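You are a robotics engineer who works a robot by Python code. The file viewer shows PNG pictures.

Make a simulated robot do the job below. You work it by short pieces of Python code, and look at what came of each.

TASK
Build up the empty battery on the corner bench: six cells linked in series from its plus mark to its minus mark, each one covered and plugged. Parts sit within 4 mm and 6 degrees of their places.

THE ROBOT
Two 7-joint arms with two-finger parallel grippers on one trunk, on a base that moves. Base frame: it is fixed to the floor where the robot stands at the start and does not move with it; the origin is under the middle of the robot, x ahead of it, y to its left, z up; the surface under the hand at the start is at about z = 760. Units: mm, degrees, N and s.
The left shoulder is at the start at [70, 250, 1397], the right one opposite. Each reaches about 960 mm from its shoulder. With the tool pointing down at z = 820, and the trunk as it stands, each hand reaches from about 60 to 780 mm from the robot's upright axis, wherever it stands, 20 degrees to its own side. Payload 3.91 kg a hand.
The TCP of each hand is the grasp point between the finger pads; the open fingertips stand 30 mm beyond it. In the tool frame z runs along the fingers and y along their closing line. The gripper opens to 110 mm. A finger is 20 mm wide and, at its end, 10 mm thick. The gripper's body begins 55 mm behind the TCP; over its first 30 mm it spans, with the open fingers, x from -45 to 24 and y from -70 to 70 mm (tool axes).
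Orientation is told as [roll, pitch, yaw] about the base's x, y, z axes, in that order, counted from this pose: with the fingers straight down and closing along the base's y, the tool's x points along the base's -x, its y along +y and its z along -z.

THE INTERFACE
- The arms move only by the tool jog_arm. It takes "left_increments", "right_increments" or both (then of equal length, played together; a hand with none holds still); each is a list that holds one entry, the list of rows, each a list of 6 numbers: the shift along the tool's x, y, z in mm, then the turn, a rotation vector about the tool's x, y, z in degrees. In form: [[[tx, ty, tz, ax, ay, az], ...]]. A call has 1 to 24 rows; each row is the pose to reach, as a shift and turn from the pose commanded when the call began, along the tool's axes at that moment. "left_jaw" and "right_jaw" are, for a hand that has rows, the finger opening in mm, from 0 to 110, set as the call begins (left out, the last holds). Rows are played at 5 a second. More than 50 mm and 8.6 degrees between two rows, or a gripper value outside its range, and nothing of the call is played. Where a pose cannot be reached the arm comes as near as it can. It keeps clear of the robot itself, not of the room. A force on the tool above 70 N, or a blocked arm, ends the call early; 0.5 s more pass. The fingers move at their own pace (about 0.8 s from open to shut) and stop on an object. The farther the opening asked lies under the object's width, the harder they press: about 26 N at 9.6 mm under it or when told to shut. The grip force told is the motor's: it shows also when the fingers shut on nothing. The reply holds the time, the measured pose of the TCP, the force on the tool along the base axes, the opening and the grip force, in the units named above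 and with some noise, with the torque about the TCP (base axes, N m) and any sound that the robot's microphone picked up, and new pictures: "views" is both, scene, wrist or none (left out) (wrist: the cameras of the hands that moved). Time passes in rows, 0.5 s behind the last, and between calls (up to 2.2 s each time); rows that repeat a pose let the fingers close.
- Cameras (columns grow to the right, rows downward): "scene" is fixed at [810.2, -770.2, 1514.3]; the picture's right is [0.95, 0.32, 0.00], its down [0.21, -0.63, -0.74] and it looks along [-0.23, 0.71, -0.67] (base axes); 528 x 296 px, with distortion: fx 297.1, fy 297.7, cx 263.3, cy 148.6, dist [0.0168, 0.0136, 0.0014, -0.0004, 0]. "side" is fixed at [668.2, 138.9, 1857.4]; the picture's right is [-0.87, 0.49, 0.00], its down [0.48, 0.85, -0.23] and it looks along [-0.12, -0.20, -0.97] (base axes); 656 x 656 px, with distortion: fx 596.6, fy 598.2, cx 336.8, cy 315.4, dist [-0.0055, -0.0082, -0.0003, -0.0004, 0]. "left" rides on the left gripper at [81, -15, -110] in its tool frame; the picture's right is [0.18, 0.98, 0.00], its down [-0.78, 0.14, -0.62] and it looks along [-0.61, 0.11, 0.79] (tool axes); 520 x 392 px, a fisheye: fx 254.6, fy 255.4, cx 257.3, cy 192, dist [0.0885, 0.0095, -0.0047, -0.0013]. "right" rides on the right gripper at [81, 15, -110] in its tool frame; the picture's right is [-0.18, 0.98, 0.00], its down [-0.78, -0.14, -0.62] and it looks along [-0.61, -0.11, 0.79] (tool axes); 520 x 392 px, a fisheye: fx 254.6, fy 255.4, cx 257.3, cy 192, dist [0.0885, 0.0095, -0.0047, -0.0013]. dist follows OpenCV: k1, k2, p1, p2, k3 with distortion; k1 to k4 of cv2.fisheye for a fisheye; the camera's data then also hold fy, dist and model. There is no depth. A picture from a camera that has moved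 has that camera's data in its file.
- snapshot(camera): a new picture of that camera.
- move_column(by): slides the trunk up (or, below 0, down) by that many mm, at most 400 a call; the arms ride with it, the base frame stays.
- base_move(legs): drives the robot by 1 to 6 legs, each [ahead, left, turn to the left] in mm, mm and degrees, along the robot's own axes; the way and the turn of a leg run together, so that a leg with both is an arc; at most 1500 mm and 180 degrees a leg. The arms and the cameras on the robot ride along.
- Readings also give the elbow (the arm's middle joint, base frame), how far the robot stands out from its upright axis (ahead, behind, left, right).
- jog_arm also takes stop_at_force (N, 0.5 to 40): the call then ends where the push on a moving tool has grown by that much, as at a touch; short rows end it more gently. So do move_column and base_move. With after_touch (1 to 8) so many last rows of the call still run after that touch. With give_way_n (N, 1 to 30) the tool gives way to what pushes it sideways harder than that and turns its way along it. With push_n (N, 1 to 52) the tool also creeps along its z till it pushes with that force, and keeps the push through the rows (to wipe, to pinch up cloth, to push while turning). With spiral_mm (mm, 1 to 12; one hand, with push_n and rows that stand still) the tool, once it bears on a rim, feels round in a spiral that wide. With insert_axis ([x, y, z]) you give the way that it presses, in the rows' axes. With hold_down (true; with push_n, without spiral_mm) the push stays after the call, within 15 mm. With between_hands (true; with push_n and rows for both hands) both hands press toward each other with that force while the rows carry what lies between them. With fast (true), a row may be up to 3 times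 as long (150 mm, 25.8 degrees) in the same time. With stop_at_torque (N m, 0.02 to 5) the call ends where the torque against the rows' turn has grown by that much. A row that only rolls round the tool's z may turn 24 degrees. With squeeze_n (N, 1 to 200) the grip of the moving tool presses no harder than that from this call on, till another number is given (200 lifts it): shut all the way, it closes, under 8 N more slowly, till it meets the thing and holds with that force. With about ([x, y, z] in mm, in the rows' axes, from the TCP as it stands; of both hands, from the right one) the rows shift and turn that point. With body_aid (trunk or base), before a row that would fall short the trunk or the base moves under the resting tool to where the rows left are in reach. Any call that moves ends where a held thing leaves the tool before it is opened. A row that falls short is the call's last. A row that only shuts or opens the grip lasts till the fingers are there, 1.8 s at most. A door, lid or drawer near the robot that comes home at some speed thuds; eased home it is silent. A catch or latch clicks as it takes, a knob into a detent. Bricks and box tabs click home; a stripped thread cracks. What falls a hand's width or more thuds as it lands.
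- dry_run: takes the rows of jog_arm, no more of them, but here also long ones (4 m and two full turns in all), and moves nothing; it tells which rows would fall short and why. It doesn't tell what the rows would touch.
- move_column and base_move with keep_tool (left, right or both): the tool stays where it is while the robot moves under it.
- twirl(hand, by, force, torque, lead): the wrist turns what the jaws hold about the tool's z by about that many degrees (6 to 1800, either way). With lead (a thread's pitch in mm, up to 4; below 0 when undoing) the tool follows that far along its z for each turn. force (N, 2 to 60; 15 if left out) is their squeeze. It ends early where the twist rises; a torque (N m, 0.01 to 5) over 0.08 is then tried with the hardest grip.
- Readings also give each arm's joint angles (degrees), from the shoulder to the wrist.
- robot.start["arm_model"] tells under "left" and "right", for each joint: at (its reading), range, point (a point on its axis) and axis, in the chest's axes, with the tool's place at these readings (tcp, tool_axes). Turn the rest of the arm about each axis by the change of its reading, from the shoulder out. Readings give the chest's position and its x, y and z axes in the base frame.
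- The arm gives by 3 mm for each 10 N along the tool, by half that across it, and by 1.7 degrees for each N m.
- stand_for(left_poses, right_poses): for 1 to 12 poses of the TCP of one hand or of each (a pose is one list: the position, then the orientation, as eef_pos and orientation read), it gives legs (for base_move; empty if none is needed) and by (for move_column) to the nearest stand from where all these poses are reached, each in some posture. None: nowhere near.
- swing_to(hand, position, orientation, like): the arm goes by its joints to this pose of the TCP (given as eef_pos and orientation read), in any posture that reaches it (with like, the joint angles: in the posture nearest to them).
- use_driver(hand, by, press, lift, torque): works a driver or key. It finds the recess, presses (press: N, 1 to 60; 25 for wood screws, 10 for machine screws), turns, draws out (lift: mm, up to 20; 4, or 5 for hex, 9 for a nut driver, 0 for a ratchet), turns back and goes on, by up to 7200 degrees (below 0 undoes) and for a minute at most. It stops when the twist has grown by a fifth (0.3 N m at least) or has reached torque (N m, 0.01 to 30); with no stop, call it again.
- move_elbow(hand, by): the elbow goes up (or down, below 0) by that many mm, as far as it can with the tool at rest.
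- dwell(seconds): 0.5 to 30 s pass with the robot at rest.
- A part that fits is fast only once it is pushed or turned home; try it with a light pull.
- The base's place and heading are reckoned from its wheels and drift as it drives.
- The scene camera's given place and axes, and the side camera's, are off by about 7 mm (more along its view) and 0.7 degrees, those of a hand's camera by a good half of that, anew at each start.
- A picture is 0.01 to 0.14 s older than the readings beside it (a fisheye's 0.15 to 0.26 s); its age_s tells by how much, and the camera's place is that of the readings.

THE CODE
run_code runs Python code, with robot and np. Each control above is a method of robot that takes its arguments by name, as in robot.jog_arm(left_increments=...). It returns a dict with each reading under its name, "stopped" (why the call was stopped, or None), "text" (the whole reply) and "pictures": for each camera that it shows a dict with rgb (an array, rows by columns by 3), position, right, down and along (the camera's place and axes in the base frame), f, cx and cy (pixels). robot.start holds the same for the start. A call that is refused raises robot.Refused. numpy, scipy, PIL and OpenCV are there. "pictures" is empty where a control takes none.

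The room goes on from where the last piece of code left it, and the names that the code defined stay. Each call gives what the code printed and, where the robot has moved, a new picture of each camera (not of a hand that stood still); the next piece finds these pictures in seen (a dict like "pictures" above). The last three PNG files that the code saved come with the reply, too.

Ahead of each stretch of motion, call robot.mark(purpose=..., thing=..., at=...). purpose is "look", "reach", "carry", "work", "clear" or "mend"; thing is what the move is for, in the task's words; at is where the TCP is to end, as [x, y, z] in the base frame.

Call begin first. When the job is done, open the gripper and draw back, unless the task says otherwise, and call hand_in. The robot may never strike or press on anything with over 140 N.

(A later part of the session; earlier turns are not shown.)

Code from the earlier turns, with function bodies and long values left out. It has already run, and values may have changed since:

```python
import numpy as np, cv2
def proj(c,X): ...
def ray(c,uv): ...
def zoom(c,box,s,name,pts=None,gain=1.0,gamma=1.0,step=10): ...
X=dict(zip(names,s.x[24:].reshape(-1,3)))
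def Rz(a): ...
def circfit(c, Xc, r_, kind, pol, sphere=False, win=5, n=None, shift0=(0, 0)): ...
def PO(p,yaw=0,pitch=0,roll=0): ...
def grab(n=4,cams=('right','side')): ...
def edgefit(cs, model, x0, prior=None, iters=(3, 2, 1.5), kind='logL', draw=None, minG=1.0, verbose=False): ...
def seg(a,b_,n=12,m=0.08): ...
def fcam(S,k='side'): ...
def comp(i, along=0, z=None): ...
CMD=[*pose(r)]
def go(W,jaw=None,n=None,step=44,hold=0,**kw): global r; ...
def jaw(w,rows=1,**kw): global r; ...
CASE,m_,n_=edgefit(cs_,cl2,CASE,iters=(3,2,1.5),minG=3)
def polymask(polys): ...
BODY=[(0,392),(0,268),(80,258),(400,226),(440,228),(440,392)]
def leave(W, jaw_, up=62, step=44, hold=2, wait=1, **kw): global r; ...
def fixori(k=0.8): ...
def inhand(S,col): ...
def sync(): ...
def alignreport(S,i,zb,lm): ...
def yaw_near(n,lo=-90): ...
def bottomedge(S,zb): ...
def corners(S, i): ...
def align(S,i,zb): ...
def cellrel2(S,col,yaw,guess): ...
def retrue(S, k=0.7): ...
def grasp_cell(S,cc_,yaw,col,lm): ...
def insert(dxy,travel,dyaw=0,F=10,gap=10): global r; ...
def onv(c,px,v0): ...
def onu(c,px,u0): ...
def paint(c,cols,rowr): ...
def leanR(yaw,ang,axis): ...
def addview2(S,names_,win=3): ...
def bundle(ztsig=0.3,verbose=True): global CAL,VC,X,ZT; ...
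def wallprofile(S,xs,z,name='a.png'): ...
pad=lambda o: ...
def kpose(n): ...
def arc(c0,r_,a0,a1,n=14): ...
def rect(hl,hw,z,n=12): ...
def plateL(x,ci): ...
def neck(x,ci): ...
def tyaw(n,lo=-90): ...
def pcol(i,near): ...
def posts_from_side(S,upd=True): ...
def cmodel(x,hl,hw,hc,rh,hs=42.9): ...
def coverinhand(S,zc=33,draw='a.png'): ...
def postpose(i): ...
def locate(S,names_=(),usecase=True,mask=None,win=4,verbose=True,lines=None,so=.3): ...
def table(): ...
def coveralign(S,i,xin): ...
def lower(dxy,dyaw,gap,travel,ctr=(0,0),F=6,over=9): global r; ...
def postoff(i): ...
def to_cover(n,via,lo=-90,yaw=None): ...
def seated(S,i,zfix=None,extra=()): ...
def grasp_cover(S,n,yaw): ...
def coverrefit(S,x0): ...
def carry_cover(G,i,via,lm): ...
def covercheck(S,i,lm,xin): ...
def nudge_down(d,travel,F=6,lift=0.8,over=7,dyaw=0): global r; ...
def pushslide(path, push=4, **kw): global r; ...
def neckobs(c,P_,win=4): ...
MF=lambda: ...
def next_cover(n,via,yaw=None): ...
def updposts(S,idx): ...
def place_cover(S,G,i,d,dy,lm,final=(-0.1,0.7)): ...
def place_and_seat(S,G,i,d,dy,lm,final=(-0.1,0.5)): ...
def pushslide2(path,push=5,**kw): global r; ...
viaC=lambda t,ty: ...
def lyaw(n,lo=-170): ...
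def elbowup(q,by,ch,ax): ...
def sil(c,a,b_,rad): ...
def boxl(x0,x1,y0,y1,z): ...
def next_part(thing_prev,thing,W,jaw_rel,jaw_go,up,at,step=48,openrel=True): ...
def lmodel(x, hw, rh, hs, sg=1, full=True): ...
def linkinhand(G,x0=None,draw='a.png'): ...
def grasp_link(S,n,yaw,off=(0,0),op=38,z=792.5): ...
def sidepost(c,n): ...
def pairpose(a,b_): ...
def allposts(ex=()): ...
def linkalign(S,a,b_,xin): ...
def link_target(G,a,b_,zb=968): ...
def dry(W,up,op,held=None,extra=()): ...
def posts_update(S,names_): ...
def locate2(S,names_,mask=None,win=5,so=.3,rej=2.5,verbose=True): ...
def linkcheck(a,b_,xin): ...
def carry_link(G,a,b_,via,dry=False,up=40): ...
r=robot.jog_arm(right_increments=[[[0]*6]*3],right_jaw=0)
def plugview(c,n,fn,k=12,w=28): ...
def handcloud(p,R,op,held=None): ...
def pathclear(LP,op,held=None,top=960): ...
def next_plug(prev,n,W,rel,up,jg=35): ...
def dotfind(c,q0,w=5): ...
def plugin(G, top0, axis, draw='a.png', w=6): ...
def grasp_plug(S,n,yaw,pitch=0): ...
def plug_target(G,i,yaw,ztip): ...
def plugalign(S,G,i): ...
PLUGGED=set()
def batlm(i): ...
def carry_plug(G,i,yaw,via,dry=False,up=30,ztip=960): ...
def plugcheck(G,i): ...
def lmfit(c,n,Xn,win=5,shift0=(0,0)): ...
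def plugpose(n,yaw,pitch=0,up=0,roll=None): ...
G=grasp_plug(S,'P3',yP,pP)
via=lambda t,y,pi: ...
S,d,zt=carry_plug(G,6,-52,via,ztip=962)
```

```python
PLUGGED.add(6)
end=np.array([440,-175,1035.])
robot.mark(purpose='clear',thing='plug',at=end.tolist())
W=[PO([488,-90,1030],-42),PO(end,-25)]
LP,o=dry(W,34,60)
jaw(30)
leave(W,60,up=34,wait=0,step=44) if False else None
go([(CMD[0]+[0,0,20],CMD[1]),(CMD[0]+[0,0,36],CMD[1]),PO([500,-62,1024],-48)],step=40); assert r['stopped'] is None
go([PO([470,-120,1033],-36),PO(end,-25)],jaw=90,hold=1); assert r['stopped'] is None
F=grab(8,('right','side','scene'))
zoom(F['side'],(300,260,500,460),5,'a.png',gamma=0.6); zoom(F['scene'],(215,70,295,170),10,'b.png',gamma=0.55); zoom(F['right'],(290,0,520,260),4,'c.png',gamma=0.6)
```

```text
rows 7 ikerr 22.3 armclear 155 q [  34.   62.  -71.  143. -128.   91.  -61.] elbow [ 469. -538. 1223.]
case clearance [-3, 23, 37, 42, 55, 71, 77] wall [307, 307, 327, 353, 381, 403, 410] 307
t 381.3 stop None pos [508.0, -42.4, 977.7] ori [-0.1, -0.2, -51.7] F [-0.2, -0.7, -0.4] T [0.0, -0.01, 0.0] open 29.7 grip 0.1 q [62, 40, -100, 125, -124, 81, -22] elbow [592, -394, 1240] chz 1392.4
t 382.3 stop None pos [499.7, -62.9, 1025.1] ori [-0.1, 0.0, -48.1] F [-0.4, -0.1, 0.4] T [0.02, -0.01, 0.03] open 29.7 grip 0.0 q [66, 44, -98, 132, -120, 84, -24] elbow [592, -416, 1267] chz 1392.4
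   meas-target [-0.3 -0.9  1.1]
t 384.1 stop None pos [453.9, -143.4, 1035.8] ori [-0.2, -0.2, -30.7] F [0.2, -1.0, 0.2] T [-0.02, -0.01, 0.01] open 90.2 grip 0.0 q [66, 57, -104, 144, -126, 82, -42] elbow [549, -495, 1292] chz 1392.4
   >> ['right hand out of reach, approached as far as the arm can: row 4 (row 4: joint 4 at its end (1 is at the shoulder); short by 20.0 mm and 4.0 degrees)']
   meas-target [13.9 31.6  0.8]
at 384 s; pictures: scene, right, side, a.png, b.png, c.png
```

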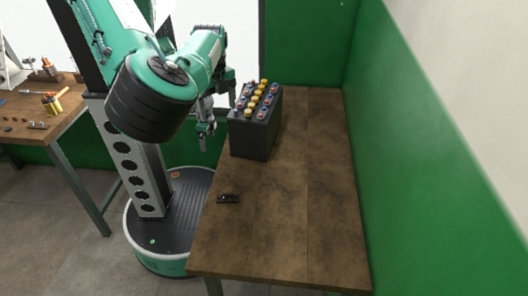

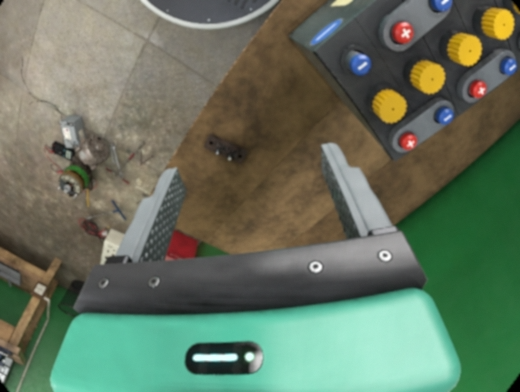

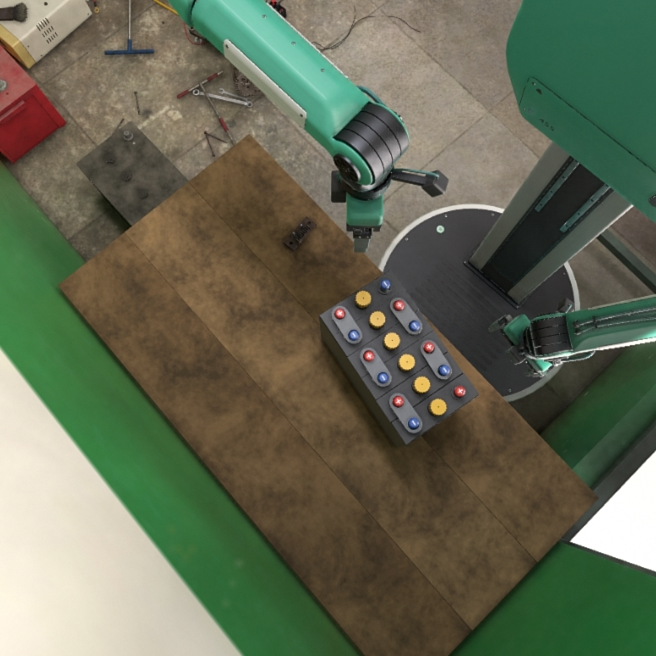

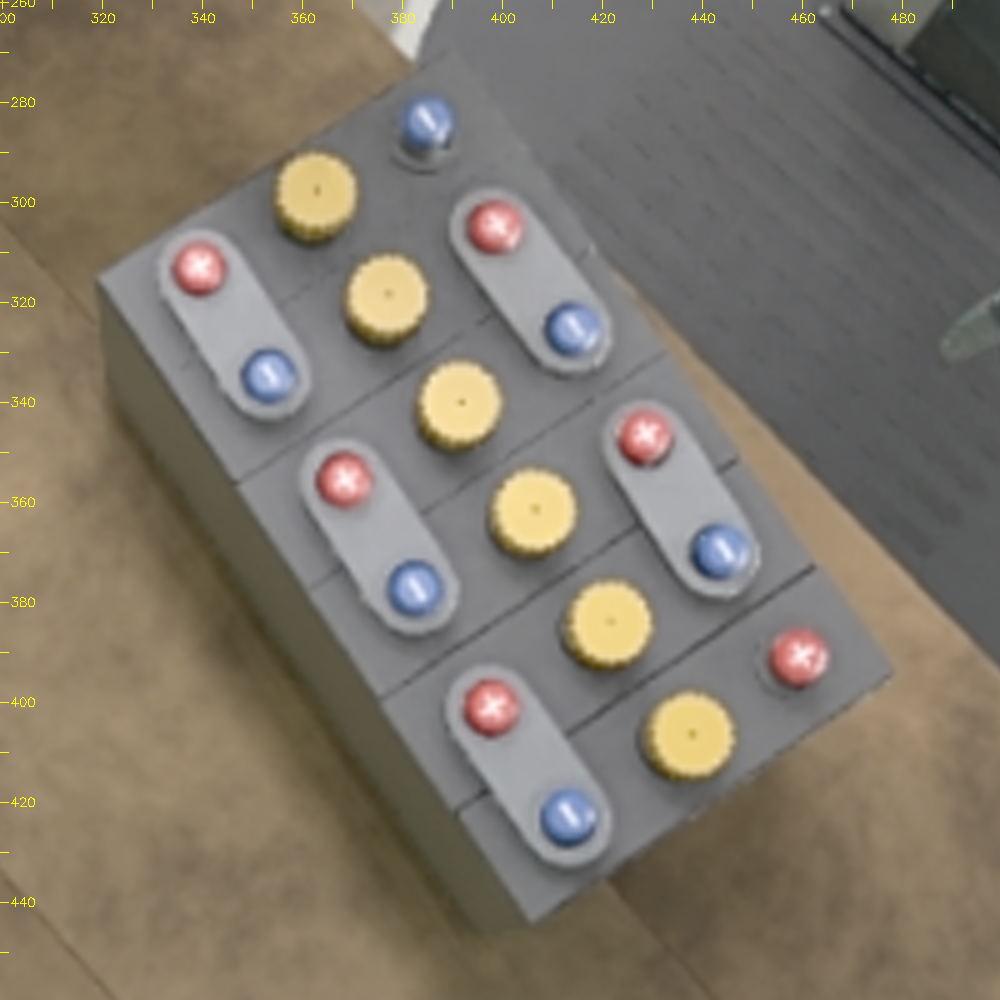

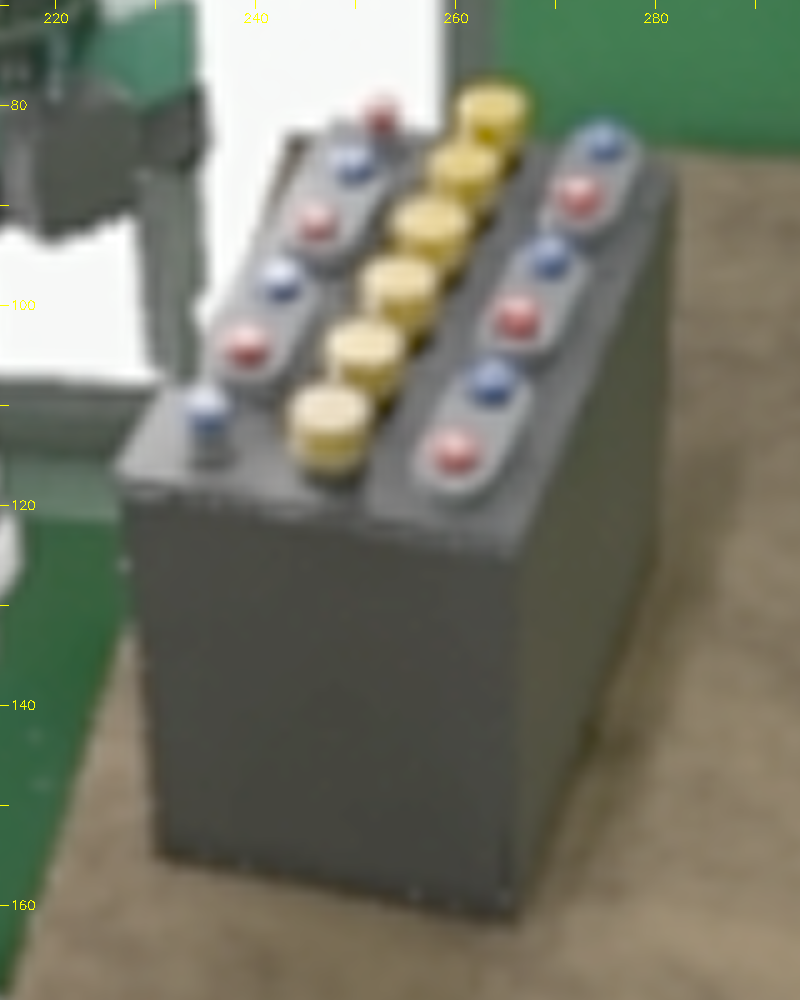

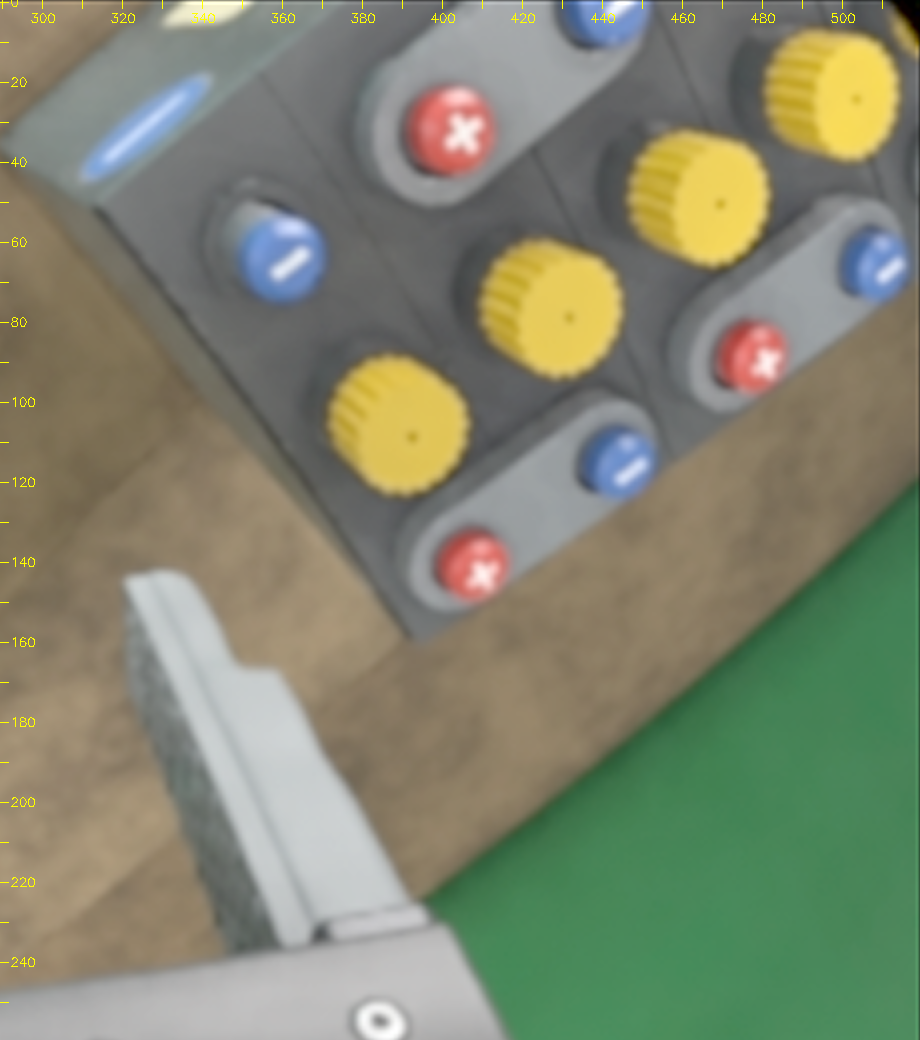

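```python
locate2(F,allposts(),mask=polymask([BODY]),win=6,verbose=True)
cs,cr,cc=fcam(F),F['cam'],fcam(F,'scene')
def tri2(obs):
    A=np.zeros((3,3)); b_=np.zeros(3)
    for c,q in obs:
        v=ray(c,q)[0]; M=np.eye(3)-np.outer(v,v); A+=M; b_+=M@c['position']
    return np.linalg.solve(A,b_)
for i in range(1,7):
    P0=X['N%d'%i]+[0,0,15.5]; q1,_=dotfind(cs,proj(cs,P0)[0],3); obs=[(cs,q1)]
    if i>=3: obs.append((cr,dotfind(cr,proj(cr,P0)[0],4)[0]))
    else: obs.append((cc,circfit(cc,P0,11.7,'R',-1,False,1.5)[0]))
    P_=tri2(obs); print('plug',i,'top z',P_[2].round(1),'offset from compartment centre',(Rz(CASE[3]).T@(P_-comp(i)))[:2].round(1))
for a,b_ in(('T1f','T2f'),('T2n','T3n'),('T3f','T4f'),('T4n','T5n'),('T5f','T6f')):
    c0,y0,_=pairpose(a,b_); x0=np.r_[c0[:2],948.3,y0]
    def md(x,ci):
        Fm=lambda P_:P_@Rz(x[3]).T+x[:3]
        return [(Fm(seg([-19,s*13.7,0],[19,s*13.7,0],16,0)),0,'logL') for s in(-1,1)]+[(Fm(arc([19.9,0,0],13.7,-80,80,12)),0,'logL'),(Fm(arc([-19.9,0,0],13.7,100,260,12)),0,'logL')]
    x,m_,n_=edgefit([cs],md,x0,prior=lambda x:(x-x0)/[3,3,.3,4],iters=(2,1.5),minG=1)
    i,j=int(a[1]),int(b_[1]); nom=(comp(i,42.9 if a[2]=='f' else -42.9)+comp(j,42.9 if a[2]=='f' else -42.9))/2
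    print('link',a,b_,'offset',(Rz(CASE[3]).T@(x[:3]-nom))[:2].round(1),'yaw err',round(x[3]-90-CASE[3],1))
```

```text
locate [2.22, -0.88, 2.0, -0.03, -0.06, 0.25] {'T3f': [-0.0, -0.2], 'T4f': [0.0, 0.2], 'T5n': [0.2, 0.1], 'T5f': [-0.2, -0.1], 'T6n': [-0.2, -0.1], 'T6f': [0.3, 0.1]}
plug 1 top z 960.3 offset from compartment centre [0.5 0.6]
plug 2 top z 959.3 offset from compartment centre [ 1.  -0.3]
plug 3 top z 960.5 offset from compartment centre [ 0.1 -0.8]
plug 4 top z 960.1 offset from compartment centre [ 0.1 -0.6]
plug 5 top z 960.3 offset from compartment centre [-0.5 -1. ]
plug 6 top z 960.4 offset from compartment centre [-0.5 -0.6]
link T1f T2f offset [1.3 0.7] yaw err 0.7
link T2n T3n offset [1.5 0.4] yaw err -2.7
link T3f T4f offset [-0.2 -1.8] yaw err -1.3
link T4n T5n offset [ 0.3 -1.7] yaw err 2.3
link T5f T6f offset [-0.3 -1.9] yaw err -1.5
at 384 s; pictures: none, as the robot has not moved
```

Request:
hand_in()

```text
Handed in.
```

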